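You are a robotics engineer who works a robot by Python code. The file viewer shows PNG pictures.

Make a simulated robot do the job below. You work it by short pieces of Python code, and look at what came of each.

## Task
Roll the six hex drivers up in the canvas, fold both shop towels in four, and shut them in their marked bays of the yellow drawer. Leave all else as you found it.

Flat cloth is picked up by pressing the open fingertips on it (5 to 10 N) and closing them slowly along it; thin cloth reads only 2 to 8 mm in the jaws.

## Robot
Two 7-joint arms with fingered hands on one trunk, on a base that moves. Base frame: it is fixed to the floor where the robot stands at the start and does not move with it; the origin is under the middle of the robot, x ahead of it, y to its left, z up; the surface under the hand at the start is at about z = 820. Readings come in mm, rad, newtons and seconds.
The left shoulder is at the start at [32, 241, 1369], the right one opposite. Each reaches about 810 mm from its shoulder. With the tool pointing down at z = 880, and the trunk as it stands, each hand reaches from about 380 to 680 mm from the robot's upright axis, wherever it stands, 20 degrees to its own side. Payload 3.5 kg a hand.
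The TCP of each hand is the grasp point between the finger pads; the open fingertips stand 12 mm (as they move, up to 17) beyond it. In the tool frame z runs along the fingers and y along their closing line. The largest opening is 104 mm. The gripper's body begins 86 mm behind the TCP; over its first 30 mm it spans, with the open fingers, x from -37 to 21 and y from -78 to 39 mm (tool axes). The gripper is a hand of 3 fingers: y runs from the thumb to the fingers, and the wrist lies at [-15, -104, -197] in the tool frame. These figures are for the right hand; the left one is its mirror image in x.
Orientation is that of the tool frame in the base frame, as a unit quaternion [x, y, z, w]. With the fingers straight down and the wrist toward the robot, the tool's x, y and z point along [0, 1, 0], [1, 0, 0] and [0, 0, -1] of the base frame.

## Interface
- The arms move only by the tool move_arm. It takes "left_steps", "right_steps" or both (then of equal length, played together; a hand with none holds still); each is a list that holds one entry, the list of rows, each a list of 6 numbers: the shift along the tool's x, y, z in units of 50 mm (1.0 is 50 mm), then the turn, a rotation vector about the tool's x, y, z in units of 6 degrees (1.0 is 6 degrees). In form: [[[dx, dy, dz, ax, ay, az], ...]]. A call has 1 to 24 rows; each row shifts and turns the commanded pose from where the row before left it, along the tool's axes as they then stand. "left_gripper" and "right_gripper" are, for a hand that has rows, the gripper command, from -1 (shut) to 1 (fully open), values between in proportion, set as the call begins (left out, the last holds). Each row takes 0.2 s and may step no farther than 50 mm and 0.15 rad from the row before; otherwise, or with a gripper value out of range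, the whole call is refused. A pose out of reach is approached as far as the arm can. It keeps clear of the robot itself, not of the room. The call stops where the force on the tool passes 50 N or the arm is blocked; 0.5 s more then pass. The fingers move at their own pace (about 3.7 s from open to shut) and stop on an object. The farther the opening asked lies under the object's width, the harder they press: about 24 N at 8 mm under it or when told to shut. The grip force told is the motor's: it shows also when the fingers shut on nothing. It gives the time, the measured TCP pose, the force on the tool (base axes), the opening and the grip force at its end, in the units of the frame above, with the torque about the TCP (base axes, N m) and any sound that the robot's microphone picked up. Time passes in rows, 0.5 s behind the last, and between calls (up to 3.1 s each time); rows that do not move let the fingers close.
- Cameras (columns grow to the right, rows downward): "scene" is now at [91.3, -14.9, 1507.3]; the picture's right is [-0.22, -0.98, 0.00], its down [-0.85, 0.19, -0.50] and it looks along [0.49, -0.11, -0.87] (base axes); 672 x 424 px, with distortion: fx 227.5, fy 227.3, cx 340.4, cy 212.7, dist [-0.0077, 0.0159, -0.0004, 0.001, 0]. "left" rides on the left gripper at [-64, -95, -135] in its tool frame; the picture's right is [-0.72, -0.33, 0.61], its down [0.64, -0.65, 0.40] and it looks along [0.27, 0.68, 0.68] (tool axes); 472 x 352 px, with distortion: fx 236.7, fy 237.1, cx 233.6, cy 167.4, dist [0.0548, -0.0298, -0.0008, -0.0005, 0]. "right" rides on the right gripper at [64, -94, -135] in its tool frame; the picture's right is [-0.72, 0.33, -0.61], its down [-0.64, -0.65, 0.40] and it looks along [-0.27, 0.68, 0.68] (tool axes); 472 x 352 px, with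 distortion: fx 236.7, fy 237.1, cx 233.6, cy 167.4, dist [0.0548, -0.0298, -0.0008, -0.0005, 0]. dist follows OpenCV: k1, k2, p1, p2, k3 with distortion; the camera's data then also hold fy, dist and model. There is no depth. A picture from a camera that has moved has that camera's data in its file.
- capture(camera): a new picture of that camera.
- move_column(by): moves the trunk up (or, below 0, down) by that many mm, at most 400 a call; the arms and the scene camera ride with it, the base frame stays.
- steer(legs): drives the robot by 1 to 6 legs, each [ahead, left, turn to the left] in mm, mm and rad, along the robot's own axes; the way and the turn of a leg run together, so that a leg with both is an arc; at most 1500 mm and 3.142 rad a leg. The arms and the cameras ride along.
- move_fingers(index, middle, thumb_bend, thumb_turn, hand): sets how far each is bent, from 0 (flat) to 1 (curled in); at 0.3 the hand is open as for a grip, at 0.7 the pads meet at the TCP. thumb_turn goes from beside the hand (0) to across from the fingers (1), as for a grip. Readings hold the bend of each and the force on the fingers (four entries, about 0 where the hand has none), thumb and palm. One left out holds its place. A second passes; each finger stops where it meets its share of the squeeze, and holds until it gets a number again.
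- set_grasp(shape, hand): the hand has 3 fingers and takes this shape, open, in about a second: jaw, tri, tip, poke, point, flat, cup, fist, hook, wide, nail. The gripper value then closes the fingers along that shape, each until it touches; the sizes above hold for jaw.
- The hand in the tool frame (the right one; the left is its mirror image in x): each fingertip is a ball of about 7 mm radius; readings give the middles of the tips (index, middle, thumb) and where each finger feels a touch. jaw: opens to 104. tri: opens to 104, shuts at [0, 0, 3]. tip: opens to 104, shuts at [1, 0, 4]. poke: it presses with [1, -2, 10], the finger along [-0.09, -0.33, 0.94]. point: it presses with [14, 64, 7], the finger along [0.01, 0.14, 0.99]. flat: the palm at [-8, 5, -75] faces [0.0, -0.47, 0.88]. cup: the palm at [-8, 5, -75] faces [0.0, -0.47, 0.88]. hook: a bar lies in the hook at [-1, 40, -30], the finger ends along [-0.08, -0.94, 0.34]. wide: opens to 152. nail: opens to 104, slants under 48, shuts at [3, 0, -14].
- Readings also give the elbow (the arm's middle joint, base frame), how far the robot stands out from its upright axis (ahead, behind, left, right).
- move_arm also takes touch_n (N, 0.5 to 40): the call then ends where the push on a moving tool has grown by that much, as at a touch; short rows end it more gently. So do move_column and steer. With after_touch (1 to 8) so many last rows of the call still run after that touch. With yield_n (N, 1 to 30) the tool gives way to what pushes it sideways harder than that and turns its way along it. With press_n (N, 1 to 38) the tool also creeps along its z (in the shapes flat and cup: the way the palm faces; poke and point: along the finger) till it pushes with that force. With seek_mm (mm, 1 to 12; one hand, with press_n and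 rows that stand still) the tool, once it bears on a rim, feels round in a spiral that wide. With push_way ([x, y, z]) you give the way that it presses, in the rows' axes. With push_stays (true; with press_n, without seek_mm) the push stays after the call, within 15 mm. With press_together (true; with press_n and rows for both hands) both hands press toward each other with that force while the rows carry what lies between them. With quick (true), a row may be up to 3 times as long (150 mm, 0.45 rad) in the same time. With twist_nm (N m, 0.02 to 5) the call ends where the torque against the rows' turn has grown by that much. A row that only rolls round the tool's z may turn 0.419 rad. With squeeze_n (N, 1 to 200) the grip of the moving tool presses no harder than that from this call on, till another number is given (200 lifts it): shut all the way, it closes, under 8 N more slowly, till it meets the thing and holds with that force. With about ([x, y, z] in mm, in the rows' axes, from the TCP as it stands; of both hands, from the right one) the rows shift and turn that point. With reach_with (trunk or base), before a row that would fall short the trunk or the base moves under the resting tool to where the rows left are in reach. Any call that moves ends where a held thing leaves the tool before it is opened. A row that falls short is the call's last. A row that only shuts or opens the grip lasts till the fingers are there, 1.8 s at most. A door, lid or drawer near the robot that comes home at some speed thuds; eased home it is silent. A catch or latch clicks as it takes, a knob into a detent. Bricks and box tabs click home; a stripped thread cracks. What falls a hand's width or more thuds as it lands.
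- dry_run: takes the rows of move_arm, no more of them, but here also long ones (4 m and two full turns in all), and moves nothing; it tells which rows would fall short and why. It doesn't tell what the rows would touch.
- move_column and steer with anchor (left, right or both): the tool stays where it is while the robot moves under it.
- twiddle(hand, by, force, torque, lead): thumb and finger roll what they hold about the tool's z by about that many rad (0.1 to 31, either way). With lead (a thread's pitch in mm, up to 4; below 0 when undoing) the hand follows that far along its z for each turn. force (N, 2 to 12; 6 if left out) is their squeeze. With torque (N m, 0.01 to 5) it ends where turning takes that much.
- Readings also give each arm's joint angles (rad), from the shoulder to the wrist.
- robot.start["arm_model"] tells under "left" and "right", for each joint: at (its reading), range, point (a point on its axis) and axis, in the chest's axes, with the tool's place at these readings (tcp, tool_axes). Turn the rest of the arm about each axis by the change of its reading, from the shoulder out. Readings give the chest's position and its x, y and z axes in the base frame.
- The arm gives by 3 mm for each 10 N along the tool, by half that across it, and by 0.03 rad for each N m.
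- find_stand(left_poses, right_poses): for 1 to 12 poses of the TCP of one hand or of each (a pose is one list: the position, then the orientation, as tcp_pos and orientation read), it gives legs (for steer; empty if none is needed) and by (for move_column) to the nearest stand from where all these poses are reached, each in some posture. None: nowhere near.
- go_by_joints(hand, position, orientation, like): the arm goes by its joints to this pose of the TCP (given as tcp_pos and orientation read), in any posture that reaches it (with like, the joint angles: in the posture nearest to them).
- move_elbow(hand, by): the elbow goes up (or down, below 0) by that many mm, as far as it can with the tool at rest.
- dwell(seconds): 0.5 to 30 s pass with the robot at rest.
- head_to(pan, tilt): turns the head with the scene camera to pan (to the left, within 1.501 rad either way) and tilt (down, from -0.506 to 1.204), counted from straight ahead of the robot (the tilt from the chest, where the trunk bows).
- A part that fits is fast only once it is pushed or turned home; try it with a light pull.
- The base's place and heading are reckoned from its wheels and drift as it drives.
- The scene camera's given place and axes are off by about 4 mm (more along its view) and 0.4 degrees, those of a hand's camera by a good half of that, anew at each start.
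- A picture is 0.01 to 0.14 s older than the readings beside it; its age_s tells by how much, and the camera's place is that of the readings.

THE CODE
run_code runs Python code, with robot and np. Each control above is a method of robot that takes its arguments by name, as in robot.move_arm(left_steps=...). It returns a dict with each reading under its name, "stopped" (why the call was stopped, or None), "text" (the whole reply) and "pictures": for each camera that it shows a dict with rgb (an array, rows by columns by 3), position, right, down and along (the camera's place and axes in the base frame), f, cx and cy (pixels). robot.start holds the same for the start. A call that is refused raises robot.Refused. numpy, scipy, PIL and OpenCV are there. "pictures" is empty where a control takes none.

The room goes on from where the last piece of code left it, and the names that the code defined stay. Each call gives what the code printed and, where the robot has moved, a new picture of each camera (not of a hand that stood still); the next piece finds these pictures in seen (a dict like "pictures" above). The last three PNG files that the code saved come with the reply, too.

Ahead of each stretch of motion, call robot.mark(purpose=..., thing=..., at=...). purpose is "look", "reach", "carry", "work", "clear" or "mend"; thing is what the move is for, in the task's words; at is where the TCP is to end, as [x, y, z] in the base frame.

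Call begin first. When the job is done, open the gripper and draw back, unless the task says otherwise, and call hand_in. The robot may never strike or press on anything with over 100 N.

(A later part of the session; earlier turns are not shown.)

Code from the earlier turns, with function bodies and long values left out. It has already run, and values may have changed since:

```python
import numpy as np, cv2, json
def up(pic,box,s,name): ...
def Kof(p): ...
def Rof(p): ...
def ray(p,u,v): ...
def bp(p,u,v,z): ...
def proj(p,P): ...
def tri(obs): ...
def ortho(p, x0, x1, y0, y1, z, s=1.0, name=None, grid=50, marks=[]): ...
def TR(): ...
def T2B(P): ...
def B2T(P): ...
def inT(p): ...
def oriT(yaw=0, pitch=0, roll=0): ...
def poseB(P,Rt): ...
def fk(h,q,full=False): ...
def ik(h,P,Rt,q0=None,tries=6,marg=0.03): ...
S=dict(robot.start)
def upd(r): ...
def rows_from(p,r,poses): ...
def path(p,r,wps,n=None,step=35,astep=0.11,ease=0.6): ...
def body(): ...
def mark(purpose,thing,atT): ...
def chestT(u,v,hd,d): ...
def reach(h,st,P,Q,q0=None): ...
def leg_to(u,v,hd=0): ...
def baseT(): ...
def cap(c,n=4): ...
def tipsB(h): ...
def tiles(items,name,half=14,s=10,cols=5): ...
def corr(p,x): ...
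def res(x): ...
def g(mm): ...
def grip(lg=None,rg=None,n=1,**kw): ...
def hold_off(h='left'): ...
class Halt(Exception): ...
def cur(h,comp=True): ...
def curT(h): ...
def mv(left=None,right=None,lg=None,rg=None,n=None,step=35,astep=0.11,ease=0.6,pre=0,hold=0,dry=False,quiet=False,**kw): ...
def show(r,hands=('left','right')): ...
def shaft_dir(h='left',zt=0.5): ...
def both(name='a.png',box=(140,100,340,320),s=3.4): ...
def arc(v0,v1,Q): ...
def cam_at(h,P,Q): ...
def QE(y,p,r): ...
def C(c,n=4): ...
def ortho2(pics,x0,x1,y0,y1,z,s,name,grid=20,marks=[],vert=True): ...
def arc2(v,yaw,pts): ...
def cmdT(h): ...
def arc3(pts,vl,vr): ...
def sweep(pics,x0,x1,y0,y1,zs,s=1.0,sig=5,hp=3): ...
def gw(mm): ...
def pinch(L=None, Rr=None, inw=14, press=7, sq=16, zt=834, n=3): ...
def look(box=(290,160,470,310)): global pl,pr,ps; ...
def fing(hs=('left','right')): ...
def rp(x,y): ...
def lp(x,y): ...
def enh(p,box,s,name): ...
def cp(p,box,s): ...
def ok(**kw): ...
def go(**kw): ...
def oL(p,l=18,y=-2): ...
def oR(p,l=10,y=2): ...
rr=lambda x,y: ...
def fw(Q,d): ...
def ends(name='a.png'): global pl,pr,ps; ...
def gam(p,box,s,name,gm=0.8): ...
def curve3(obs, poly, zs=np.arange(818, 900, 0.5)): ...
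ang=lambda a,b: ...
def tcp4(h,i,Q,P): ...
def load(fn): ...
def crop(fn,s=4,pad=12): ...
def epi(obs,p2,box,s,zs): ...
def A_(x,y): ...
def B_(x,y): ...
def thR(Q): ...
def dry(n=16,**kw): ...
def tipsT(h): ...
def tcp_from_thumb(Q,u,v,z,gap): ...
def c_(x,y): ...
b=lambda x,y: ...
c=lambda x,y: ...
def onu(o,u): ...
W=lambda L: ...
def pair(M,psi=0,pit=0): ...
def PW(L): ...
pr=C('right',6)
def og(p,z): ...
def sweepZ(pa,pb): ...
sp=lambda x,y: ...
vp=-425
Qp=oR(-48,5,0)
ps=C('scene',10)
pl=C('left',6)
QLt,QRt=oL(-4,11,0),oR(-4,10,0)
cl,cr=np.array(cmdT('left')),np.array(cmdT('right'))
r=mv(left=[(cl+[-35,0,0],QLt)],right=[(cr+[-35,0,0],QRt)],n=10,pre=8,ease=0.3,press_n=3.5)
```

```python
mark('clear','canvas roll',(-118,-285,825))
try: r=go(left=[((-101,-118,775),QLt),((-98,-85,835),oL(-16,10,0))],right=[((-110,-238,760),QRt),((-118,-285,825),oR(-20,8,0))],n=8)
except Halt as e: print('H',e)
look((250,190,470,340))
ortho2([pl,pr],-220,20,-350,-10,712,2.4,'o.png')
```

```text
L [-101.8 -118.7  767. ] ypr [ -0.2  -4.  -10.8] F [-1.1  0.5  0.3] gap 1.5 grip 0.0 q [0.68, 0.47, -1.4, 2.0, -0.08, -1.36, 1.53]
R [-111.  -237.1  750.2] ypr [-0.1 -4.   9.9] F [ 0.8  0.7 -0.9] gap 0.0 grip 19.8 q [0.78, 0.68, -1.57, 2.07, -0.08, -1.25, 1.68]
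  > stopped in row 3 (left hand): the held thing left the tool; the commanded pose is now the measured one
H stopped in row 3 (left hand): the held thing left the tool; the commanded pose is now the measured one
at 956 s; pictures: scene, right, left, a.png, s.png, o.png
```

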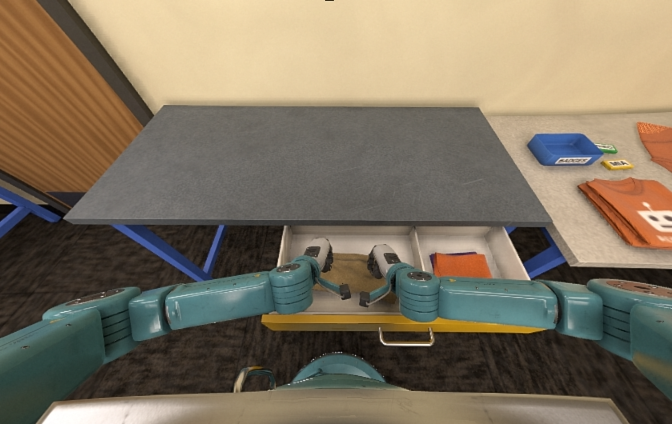

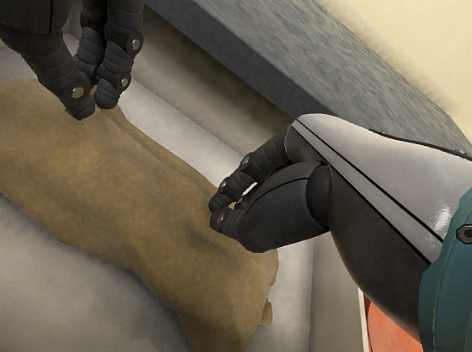

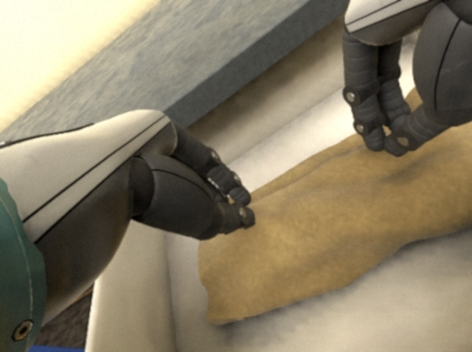

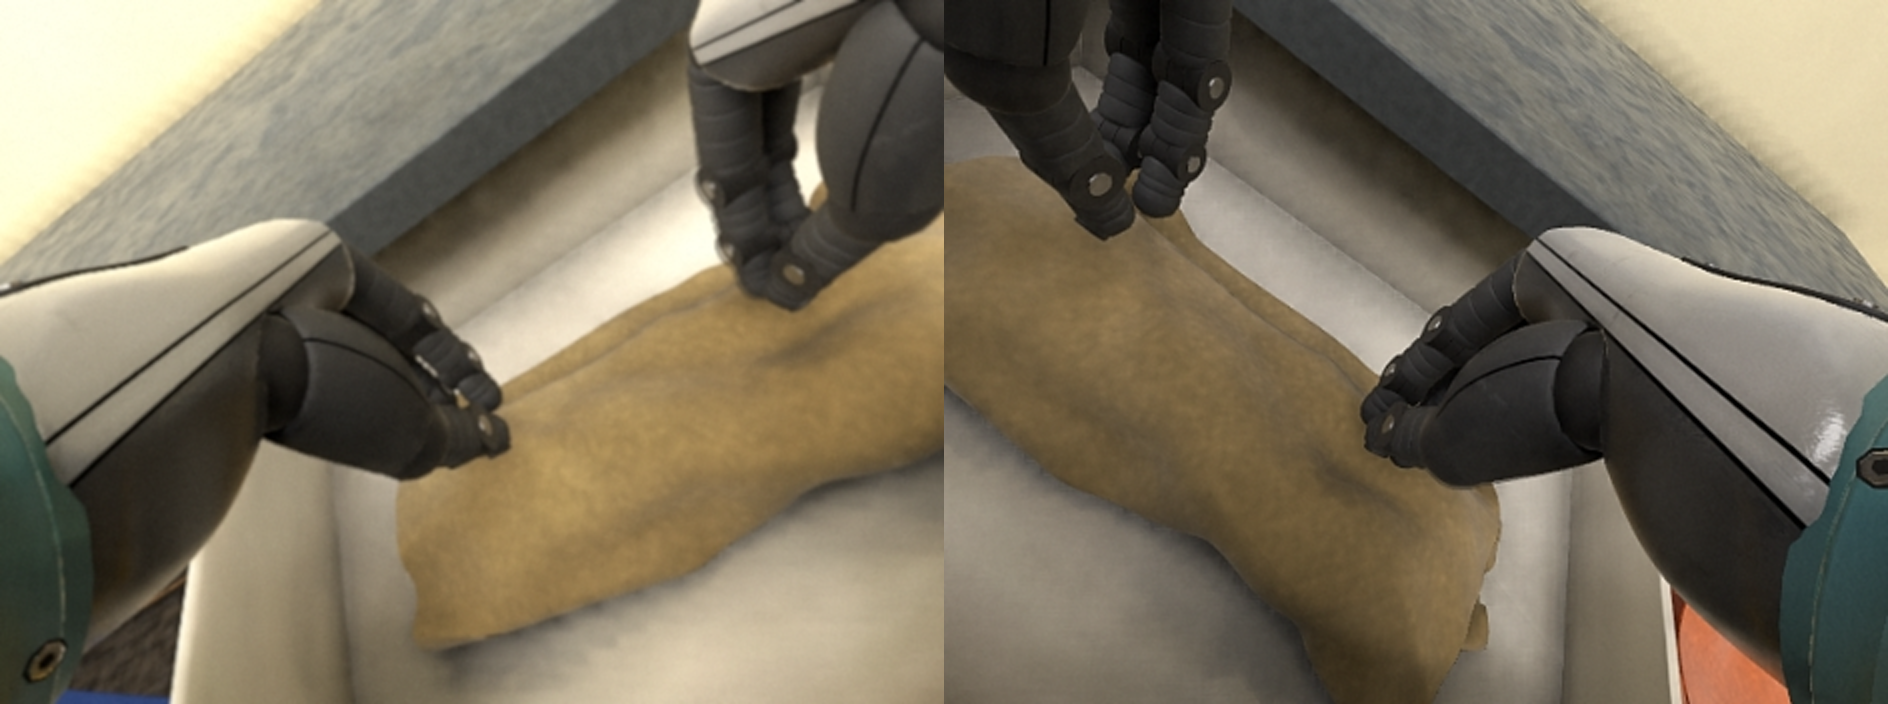

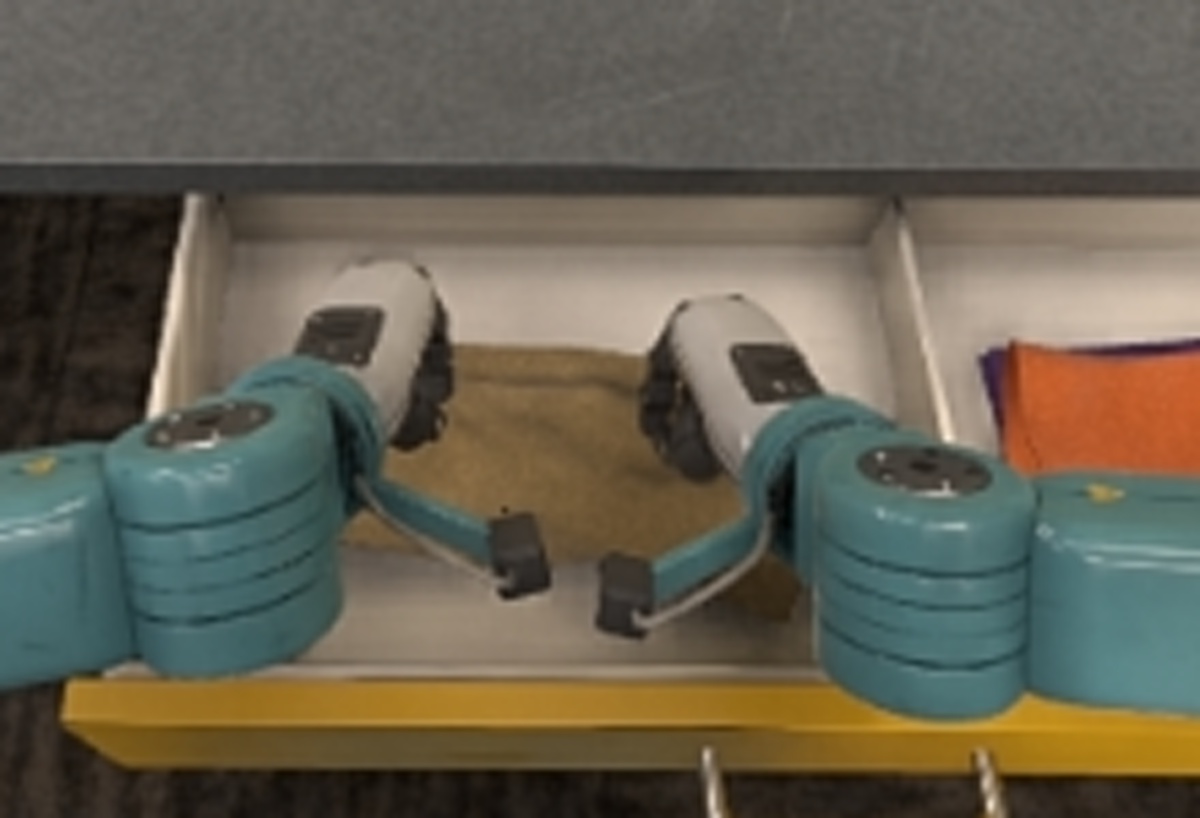

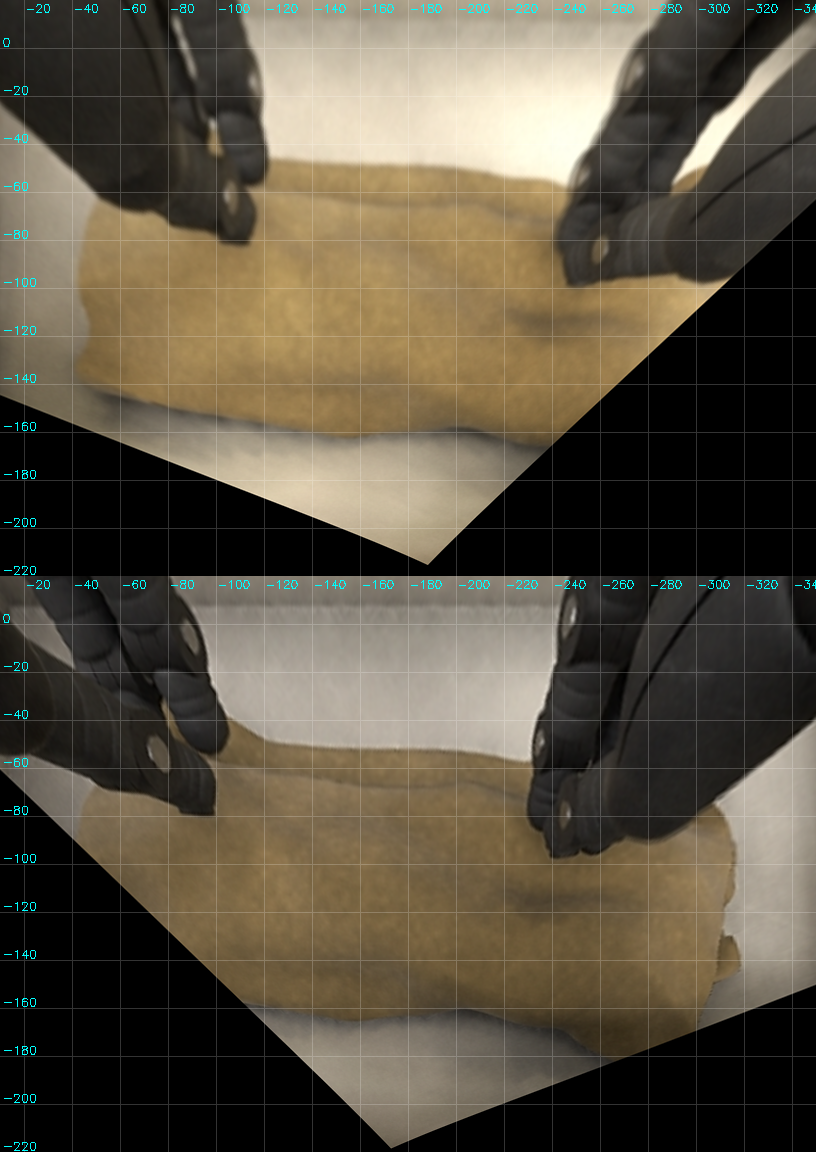

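```python
mark('work','canvas roll',(-130,-122,732))
try:
    r=mv(left=[((-86,-122,758),QLt),((-84,-122,739),QLt)],right=[((-92,-230,746),QRt),((-88,-228,729),QRt)],n=5,ease=0.4,touch_n=5)
except Halt as e: print('H',e)
cl,cr=np.array(cmdT('left')),np.array(cmdT('right'))
try: r=mv(left=[(cl+[-44,0,0],QLt)],right=[(cr+[-34,0,0],QRt)],n=11,pre=4,ease=0.3,press_n=3.5)
except Halt as e: print('H',e)
print(tipsT('left'),tipsT('right'))
look((250,190,470,340))
ortho2([pl,pr],-220,20,-350,-10,712,2.4,'o.png')
```

```text
L [ -84.2 -121.8  738.9] ypr [ -0.2  -4.  -10.8] F [-0.5  1.2 -0.1] gap 1.5 grip 0.1 q [0.67, 0.44, -1.39, 1.86, -0.09, -1.25, 1.53]
R [ -88.  -227.8  729.4] ypr [-0.1 -4.   9.9] F [0.2 0.7 0.3] gap 0.0 grip 19.9 q [0.78, 0.62, -1.55, 1.93, -0.07, -1.17, 1.67]
L [-127.1 -124.4  729.9] ypr [ -0.1  -4.2 -11.4] F [ 0.4 -0.   2.5] gap 0.8 grip 0.1 q [0.57, 0.45, -1.42, 1.93, -0.21, -1.29, 1.58]
R [-121.  -226.9  722.7] ypr [-0.  -4.1  9.9] F [0.7 0.9 2. ] gap 0.0 grip 20.0 q [0.7, 0.64, -1.56, 1.99, -0.16, -1.22, 1.7]
[[-117.0, -131.0, 727.0], [-124.0, -114.0, 724.0], [-132.0, -126.0, 727.0]] [[-113.0, -221.0, 721.0], [-121.0, -237.0, 718.0], [-118.0, -228.0, 722.0]]
at 963 s; pictures: scene, right, left, a.png, s.png, o.png
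```

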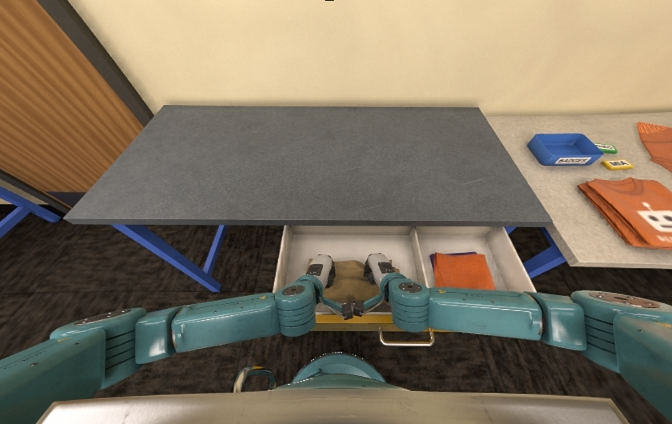

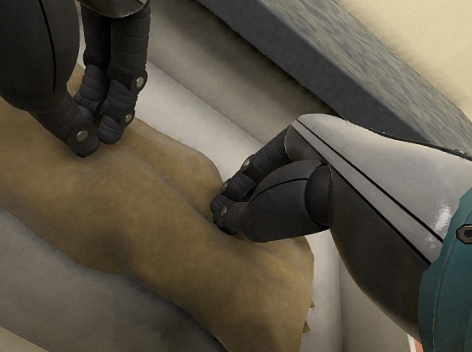

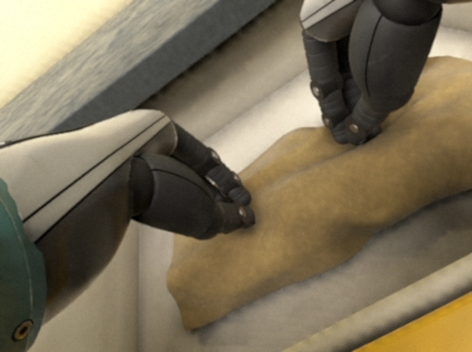

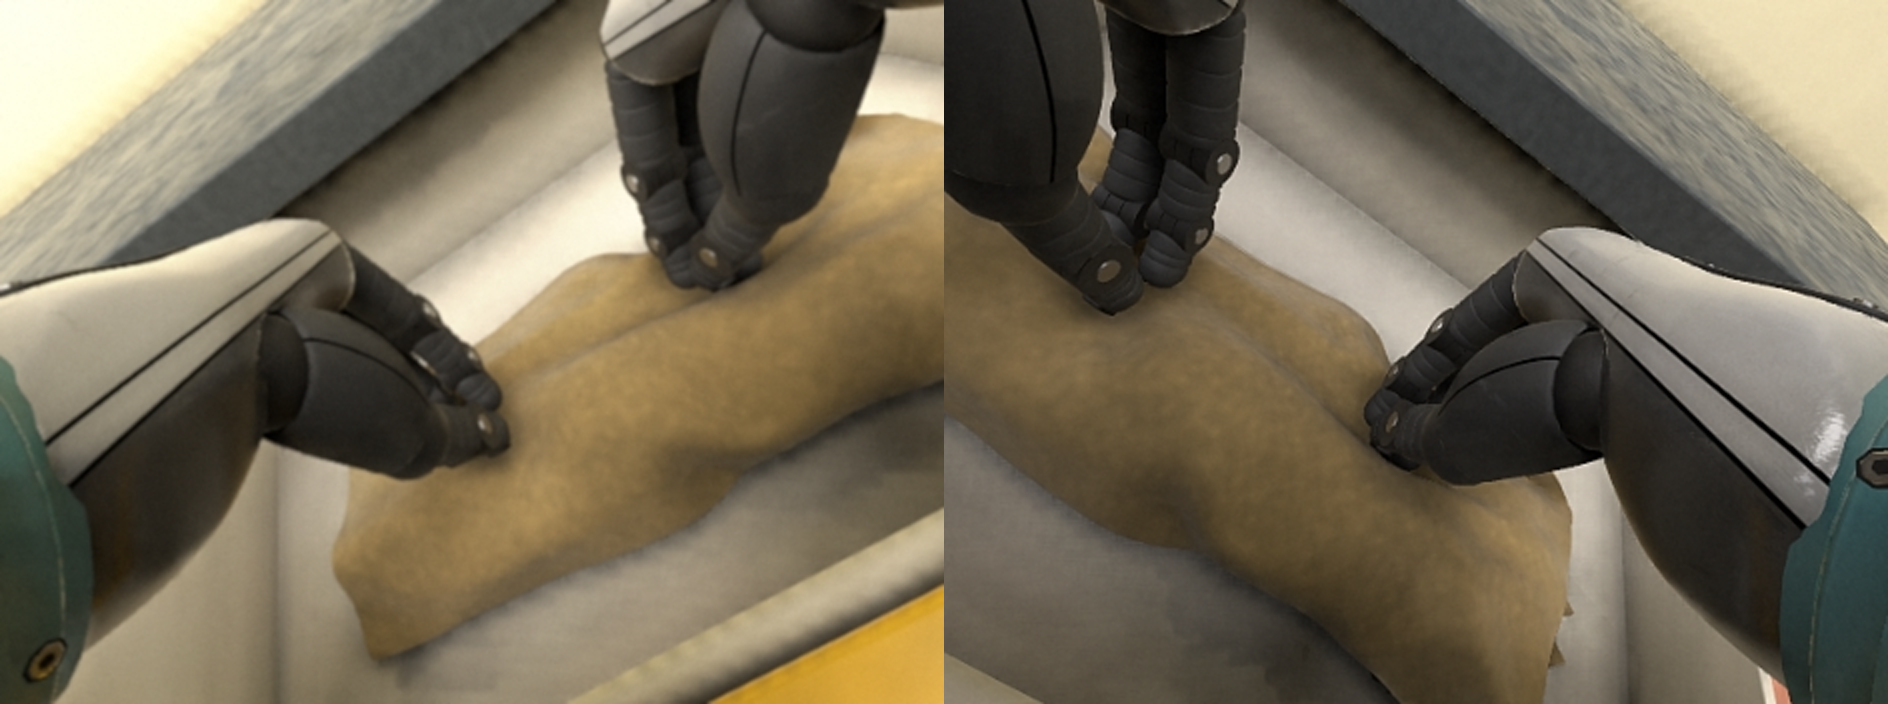

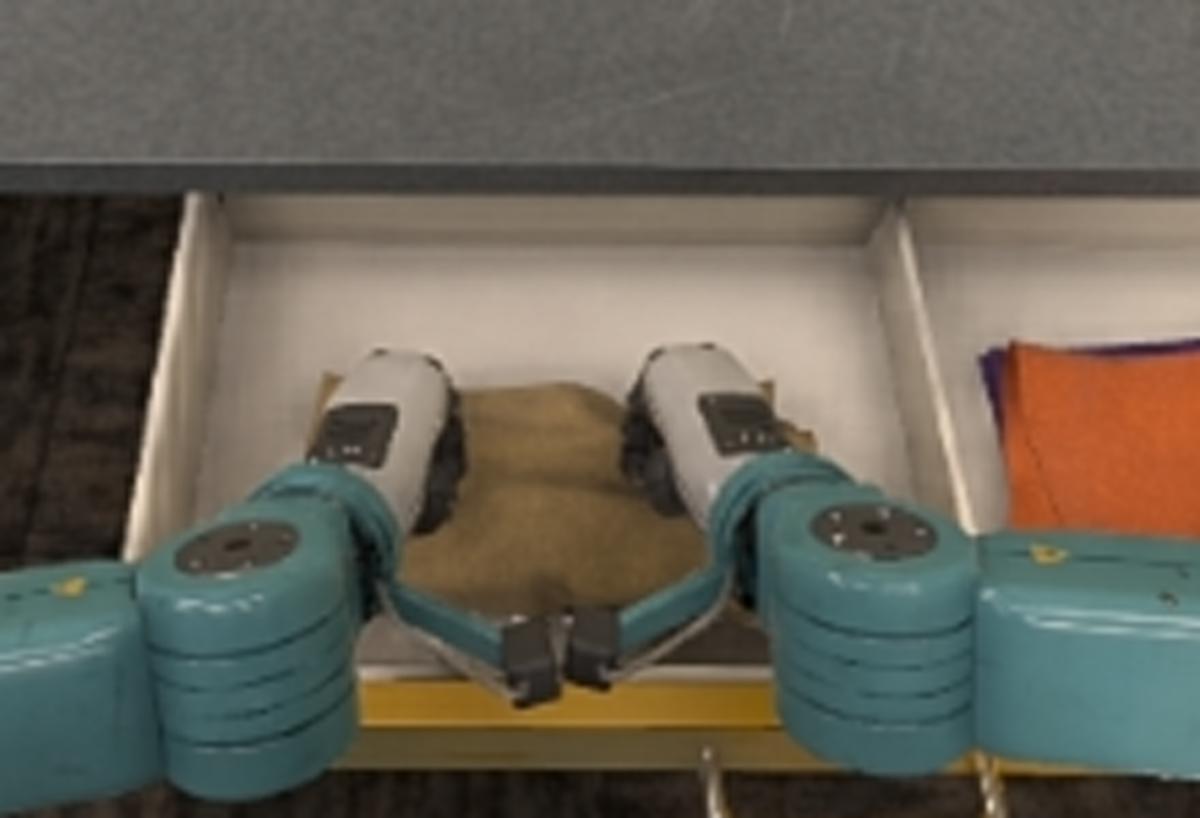

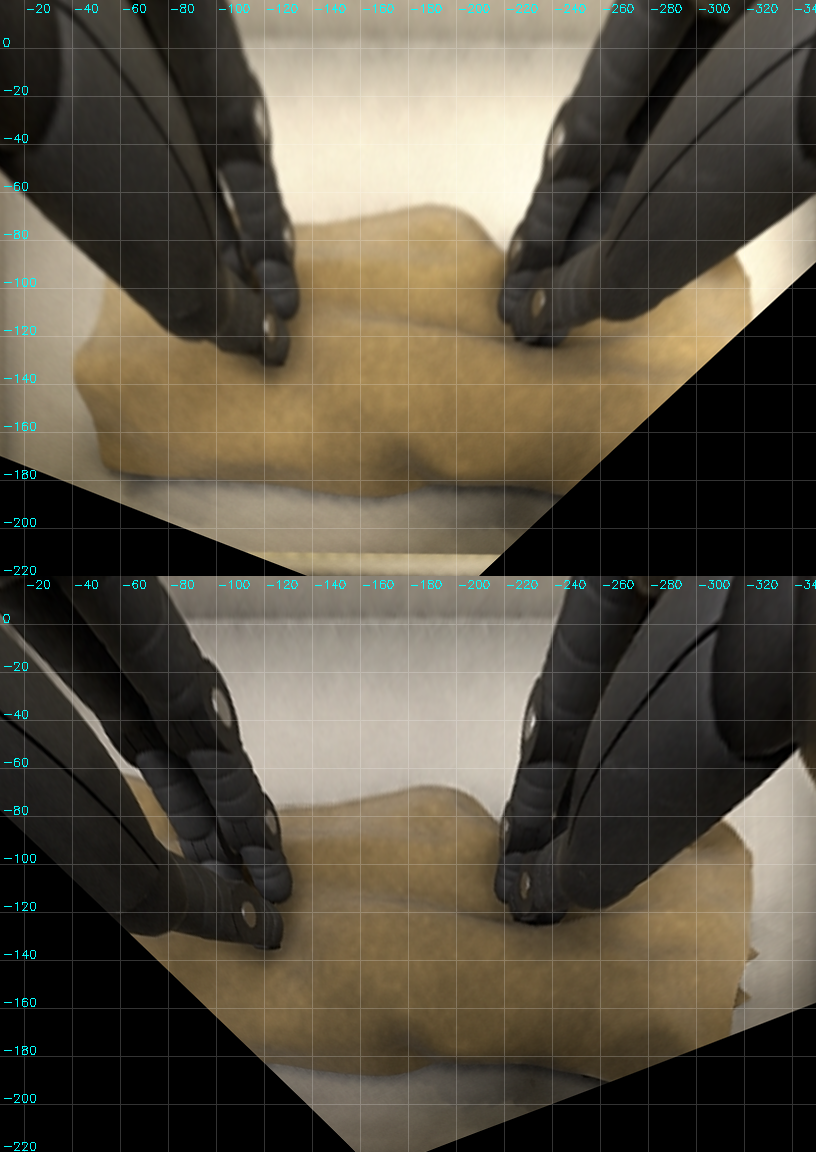

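```python
mark('clear','canvas roll',(-122,-290,826))
tl,tr=[((-124,-118,765),QLt),((-102,-75,838),oL(-18,10,0))],[((-119,-234,760),QRt),((-122,-290,826),oR(-22,8,0))]
try: r=go(left=tl,right=tr,n=9)
except Halt as e:
    print('H',e)
    if 'left the tool' in str(e): r=go(left=tl[1:] if curT('left')[0][2]>755 else tl,right=tr[1:] if curT('right')[0][2]>750 else tr,n=7)
look((250,190,470,340))
ortho2([pl,pr],-230,10,-350,-10,712,2.4,'o.png')
```

```text
L [-123.8 -117.2  765.3] ypr [  0.4  -4.1 -10.8] F [-1.   0.1 -1.5] gap 1.1 grip 0.1 q [0.59, 0.48, -1.38, 2.05, -0.15, -1.4, 1.52]
R [-118.6 -236.2  762.4] ypr [ 0.2 -4.8  9.8] F [ 0.7  0.7 -1. ] gap 0.0 grip 3.2 q [0.73, 0.7, -1.52, 2.13, -0.1, -1.29, 1.65]
  > stopped in row 4 (left hand): the held thing left the tool; the commanded pose is now the measured one
H stopped in row 4 (left hand): the held thing left the tool; the commanded pose is now the measured one
L [-102.1  -75.1  837.9] ypr [  0.1 -17.8 -10.2] F [ 0.3  0.1 -1.5] gap 1.1 grip 0.0 q [0.62, 0.63, -1.38, 2.28, -0.34, -1.45, 1.51]
R [-122.1 -290.3  826.4] ypr [ -0.2 -22.2   8.2] F [ 0.2  1.8 -0.8] gap 0.0 grip 2.9 q [0.64, 0.91, -1.55, 2.36, -0.52, -1.35, 1.7]
at 966 s; pictures: scene, right, left, a.png, s.png, o.png
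```

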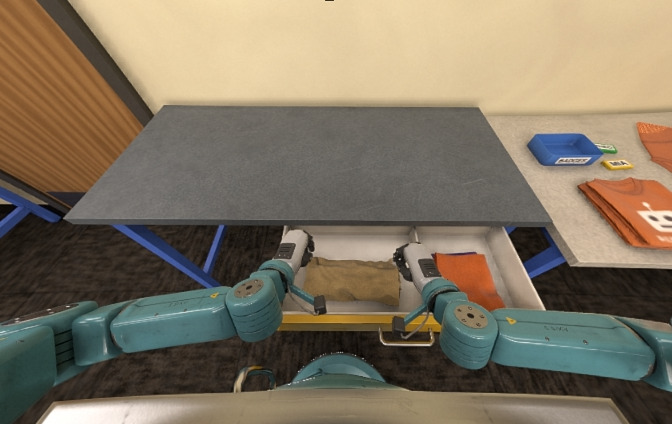

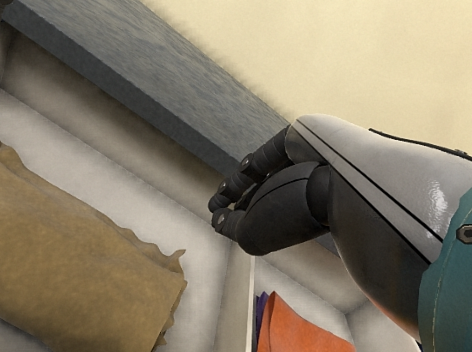

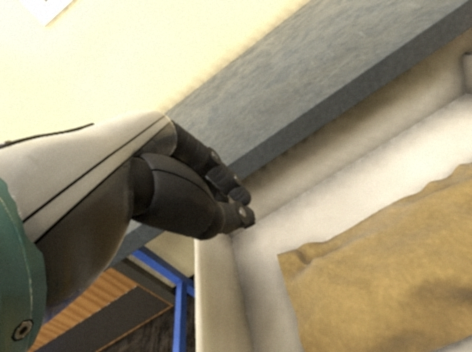

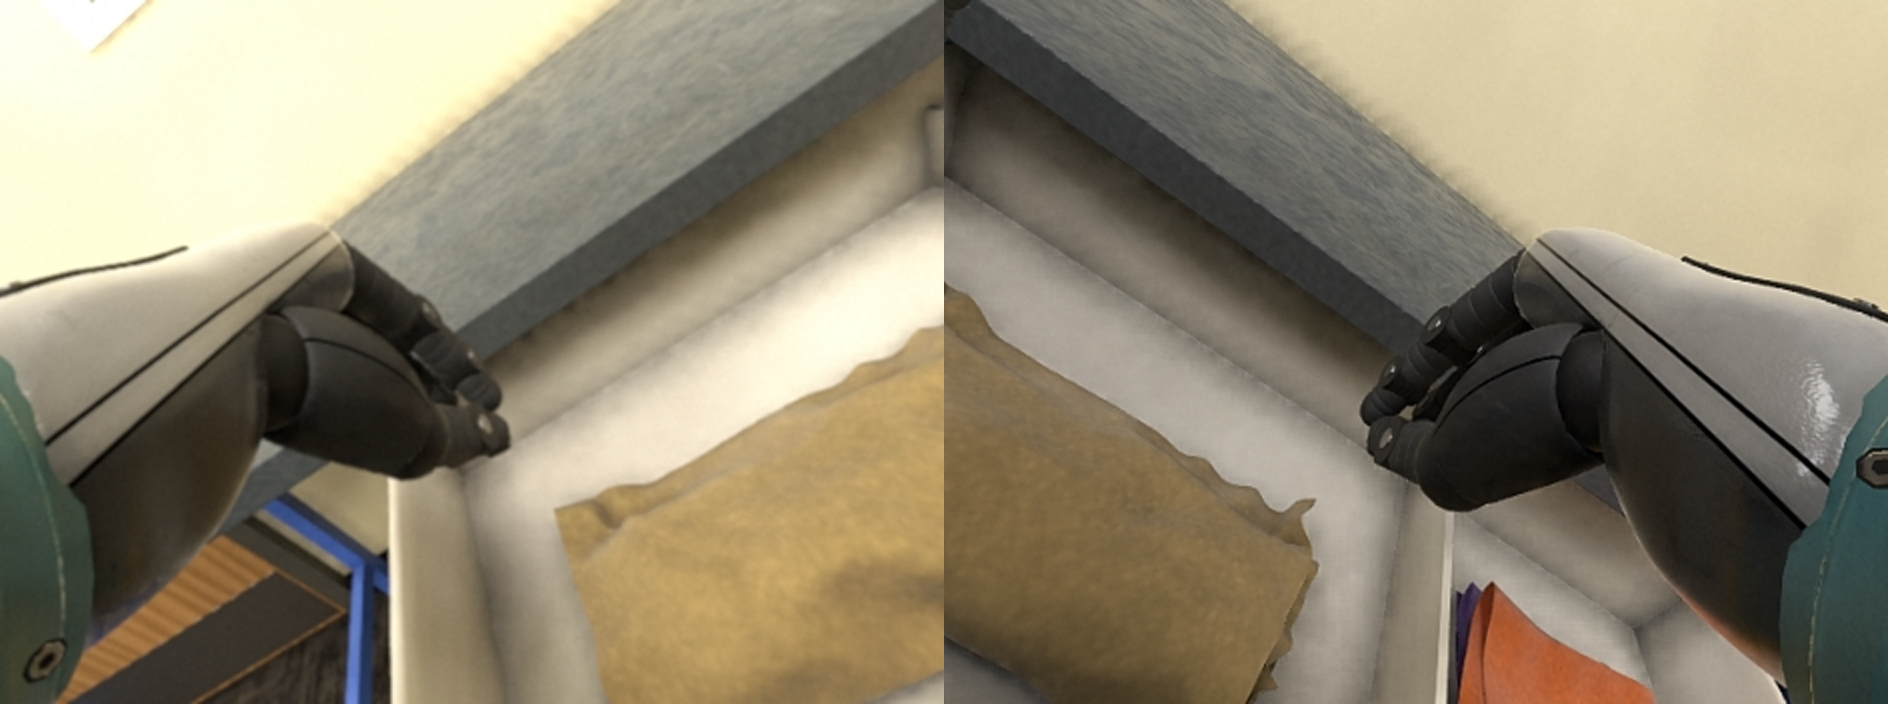

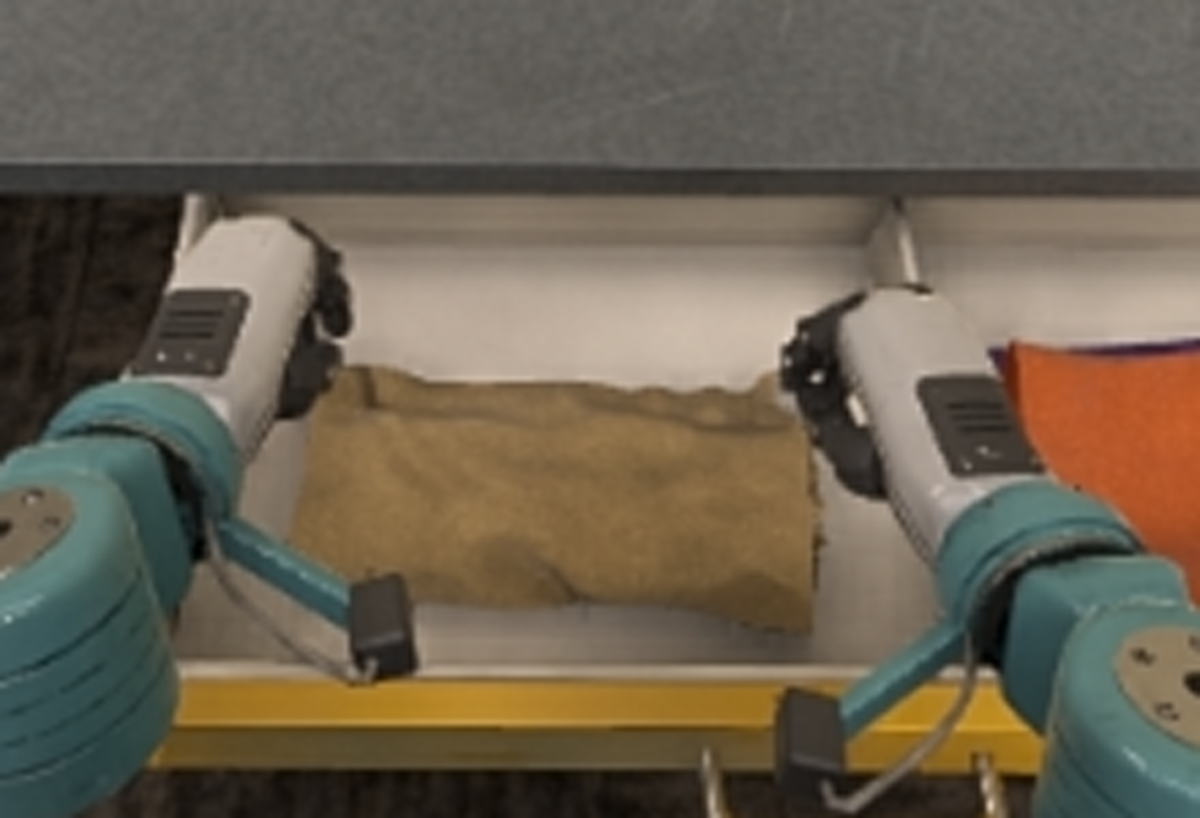

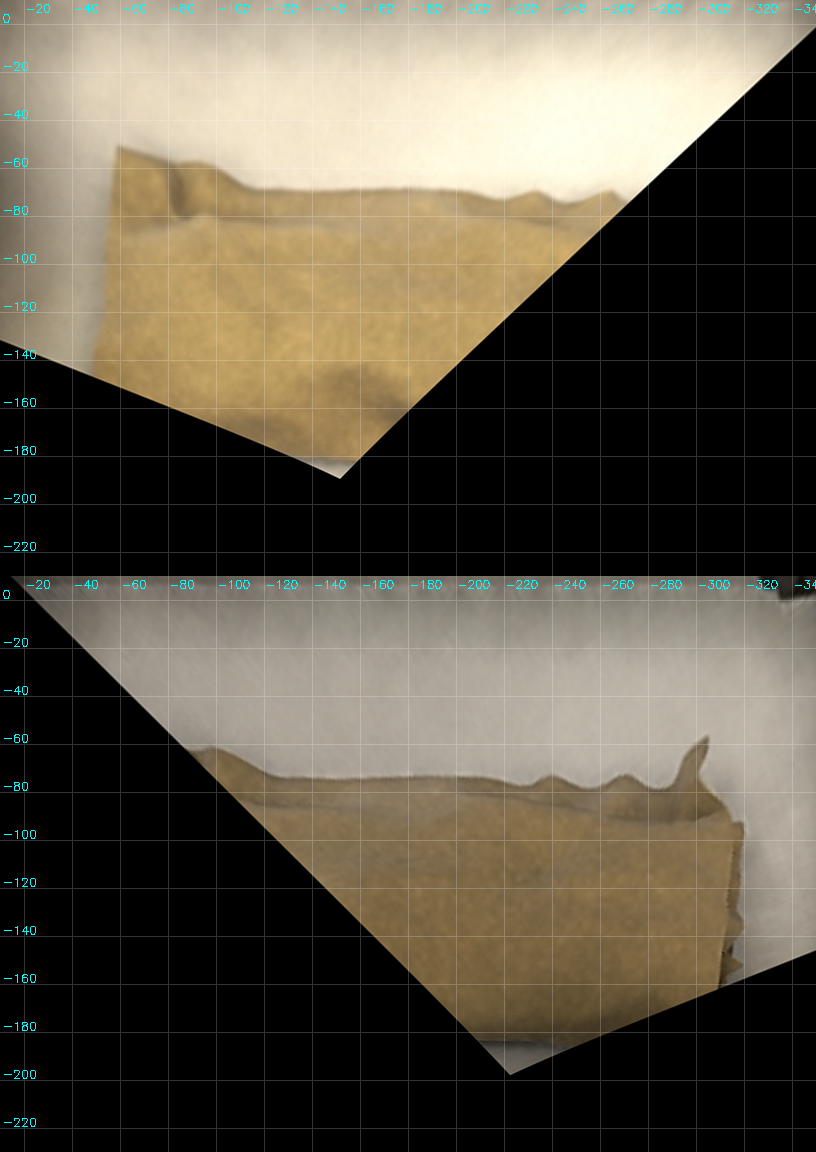

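```python
WR=[((-195,-392,830),oR(-45,5,0)),((-272,vp,812),oR(-50,5,0)),((-286,vp,778),Qp),((-276,vp,748),Qp)]
WL=[((-100,-40,855),oL(-30,7,0)),((-95,20,865),oL(-36,5,0))]
mark('reach','yellow drawer',(-276,vp,748))
r=go(left=WL,right=WR,n=11)
print(tipsT('right'),S['right_bend'])
look((250,190,560,370))
ortho2([ps],-240,40,-640,20,712,1.8,'o.png')
```

```text
L [-95.4  20.3 865.5] ypr [ -0.2 -36.2  -5. ] F [ 1.7 -0.2 -3.5] gap 1.3 grip 0.1 q [0.53, 0.94, -1.44, 2.36, -0.8, -1.34, 1.68]
R [-276.4 -425.2  748.5] ypr [  0.2 -48.    5. ] F [1.2 1.9 0.1] gap 0.0 grip 2.9 q [0.17, 1.02, -1.83, 1.79, -1.6, -1.68, 2.42]
[[-269.0, -417.0, 752.0], [-271.0, -437.0, 747.0], [-277.0, -427.0, 747.0]] [0.7, 0.71, 0.72, 1.0]
at 968 s; pictures: scene, right, left, a.png, s.png, o.png
```

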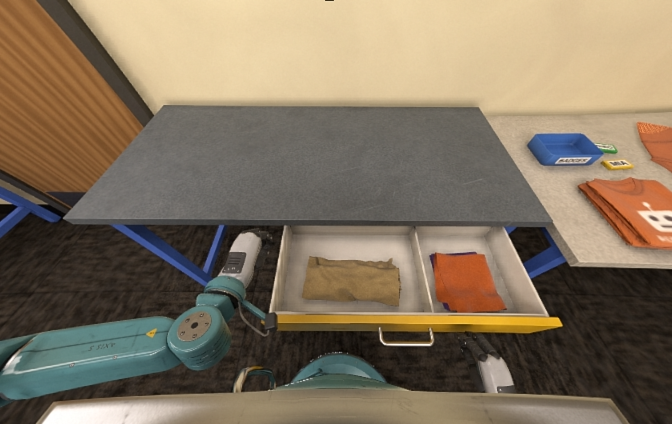

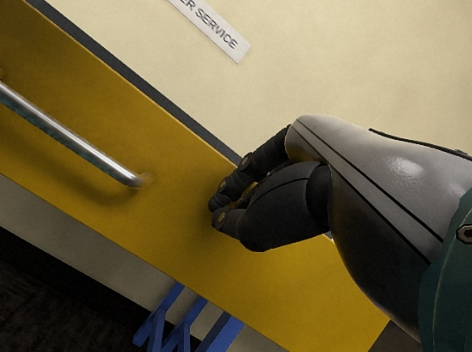

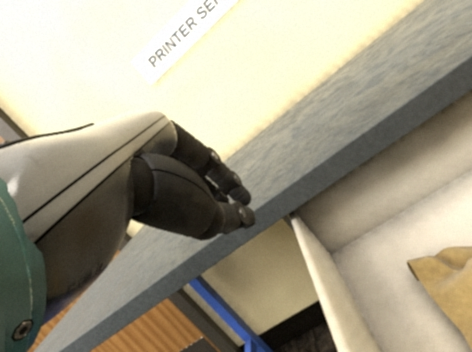

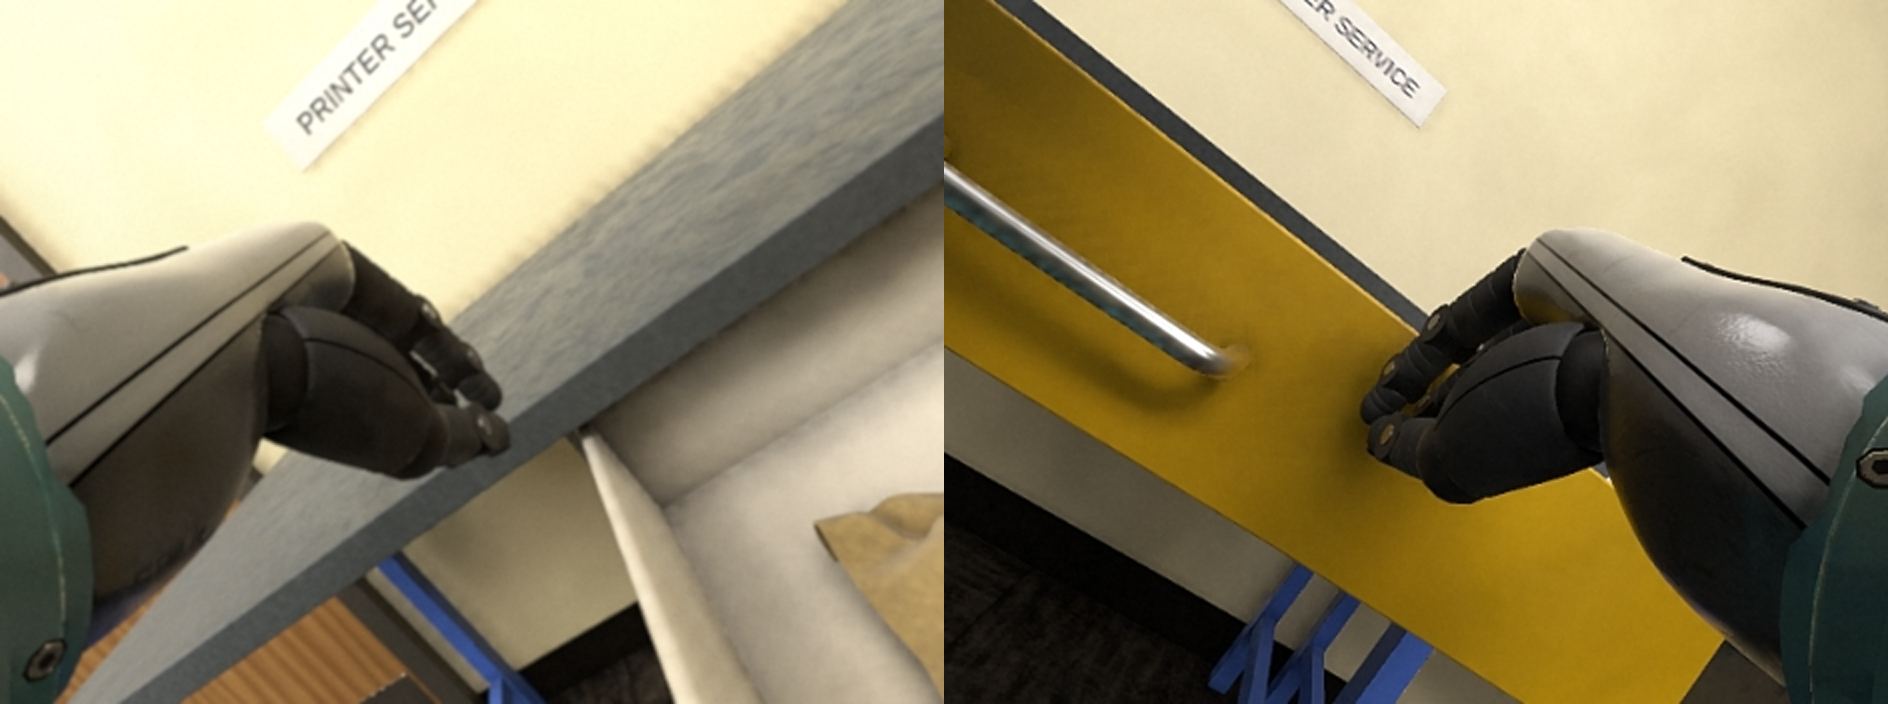

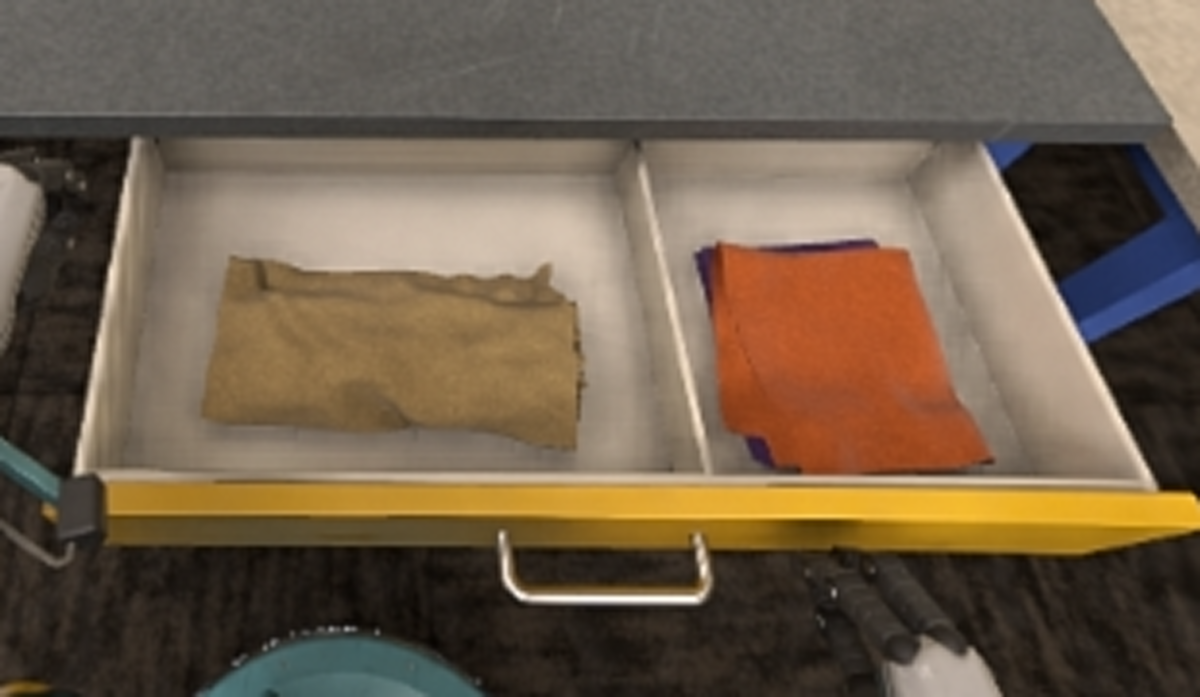

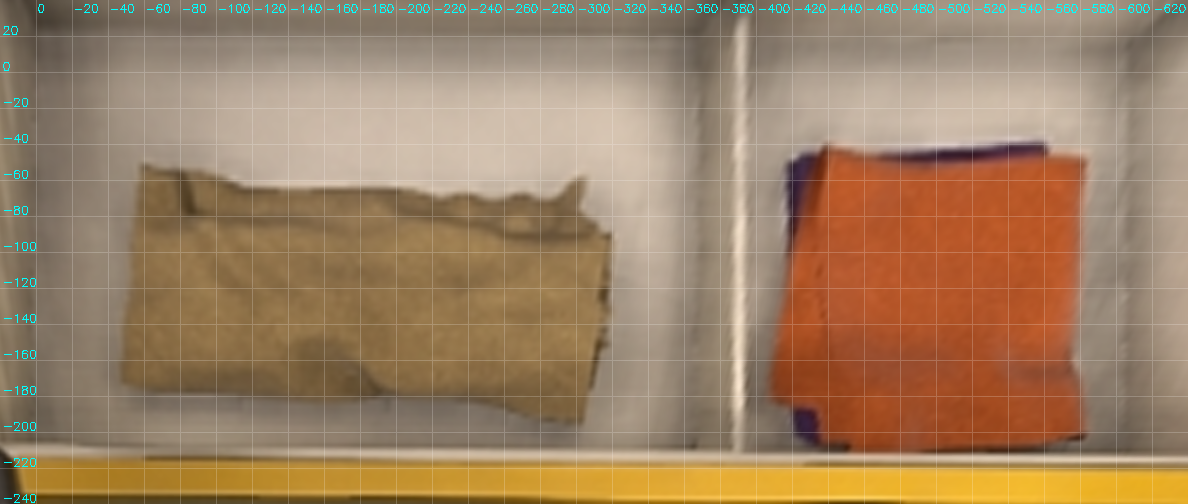

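```python
mark('work','yellow drawer',(2,vp,748))
r=go(right=[((-32,vp,748),Qp)],n=24,ease=0.85)
print(tipsT('right'))
look((230,150,560,330))
```

```text
R [ -33.7 -425.8  747.1] ypr [  0.2 -47.8   4.8] F [-3.3  1.2 -0.2] gap 0.0 grip 2.7 q [0.59, 0.94, -1.62, 1.62, -1.27, -1.15, 2.48]
[[-27.0, -418.0, 750.0], [-30.0, -437.0, 745.0], [-35.0, -426.0, 744.0]]
at 974 s; pictures: scene, right, a.png, s.png
```

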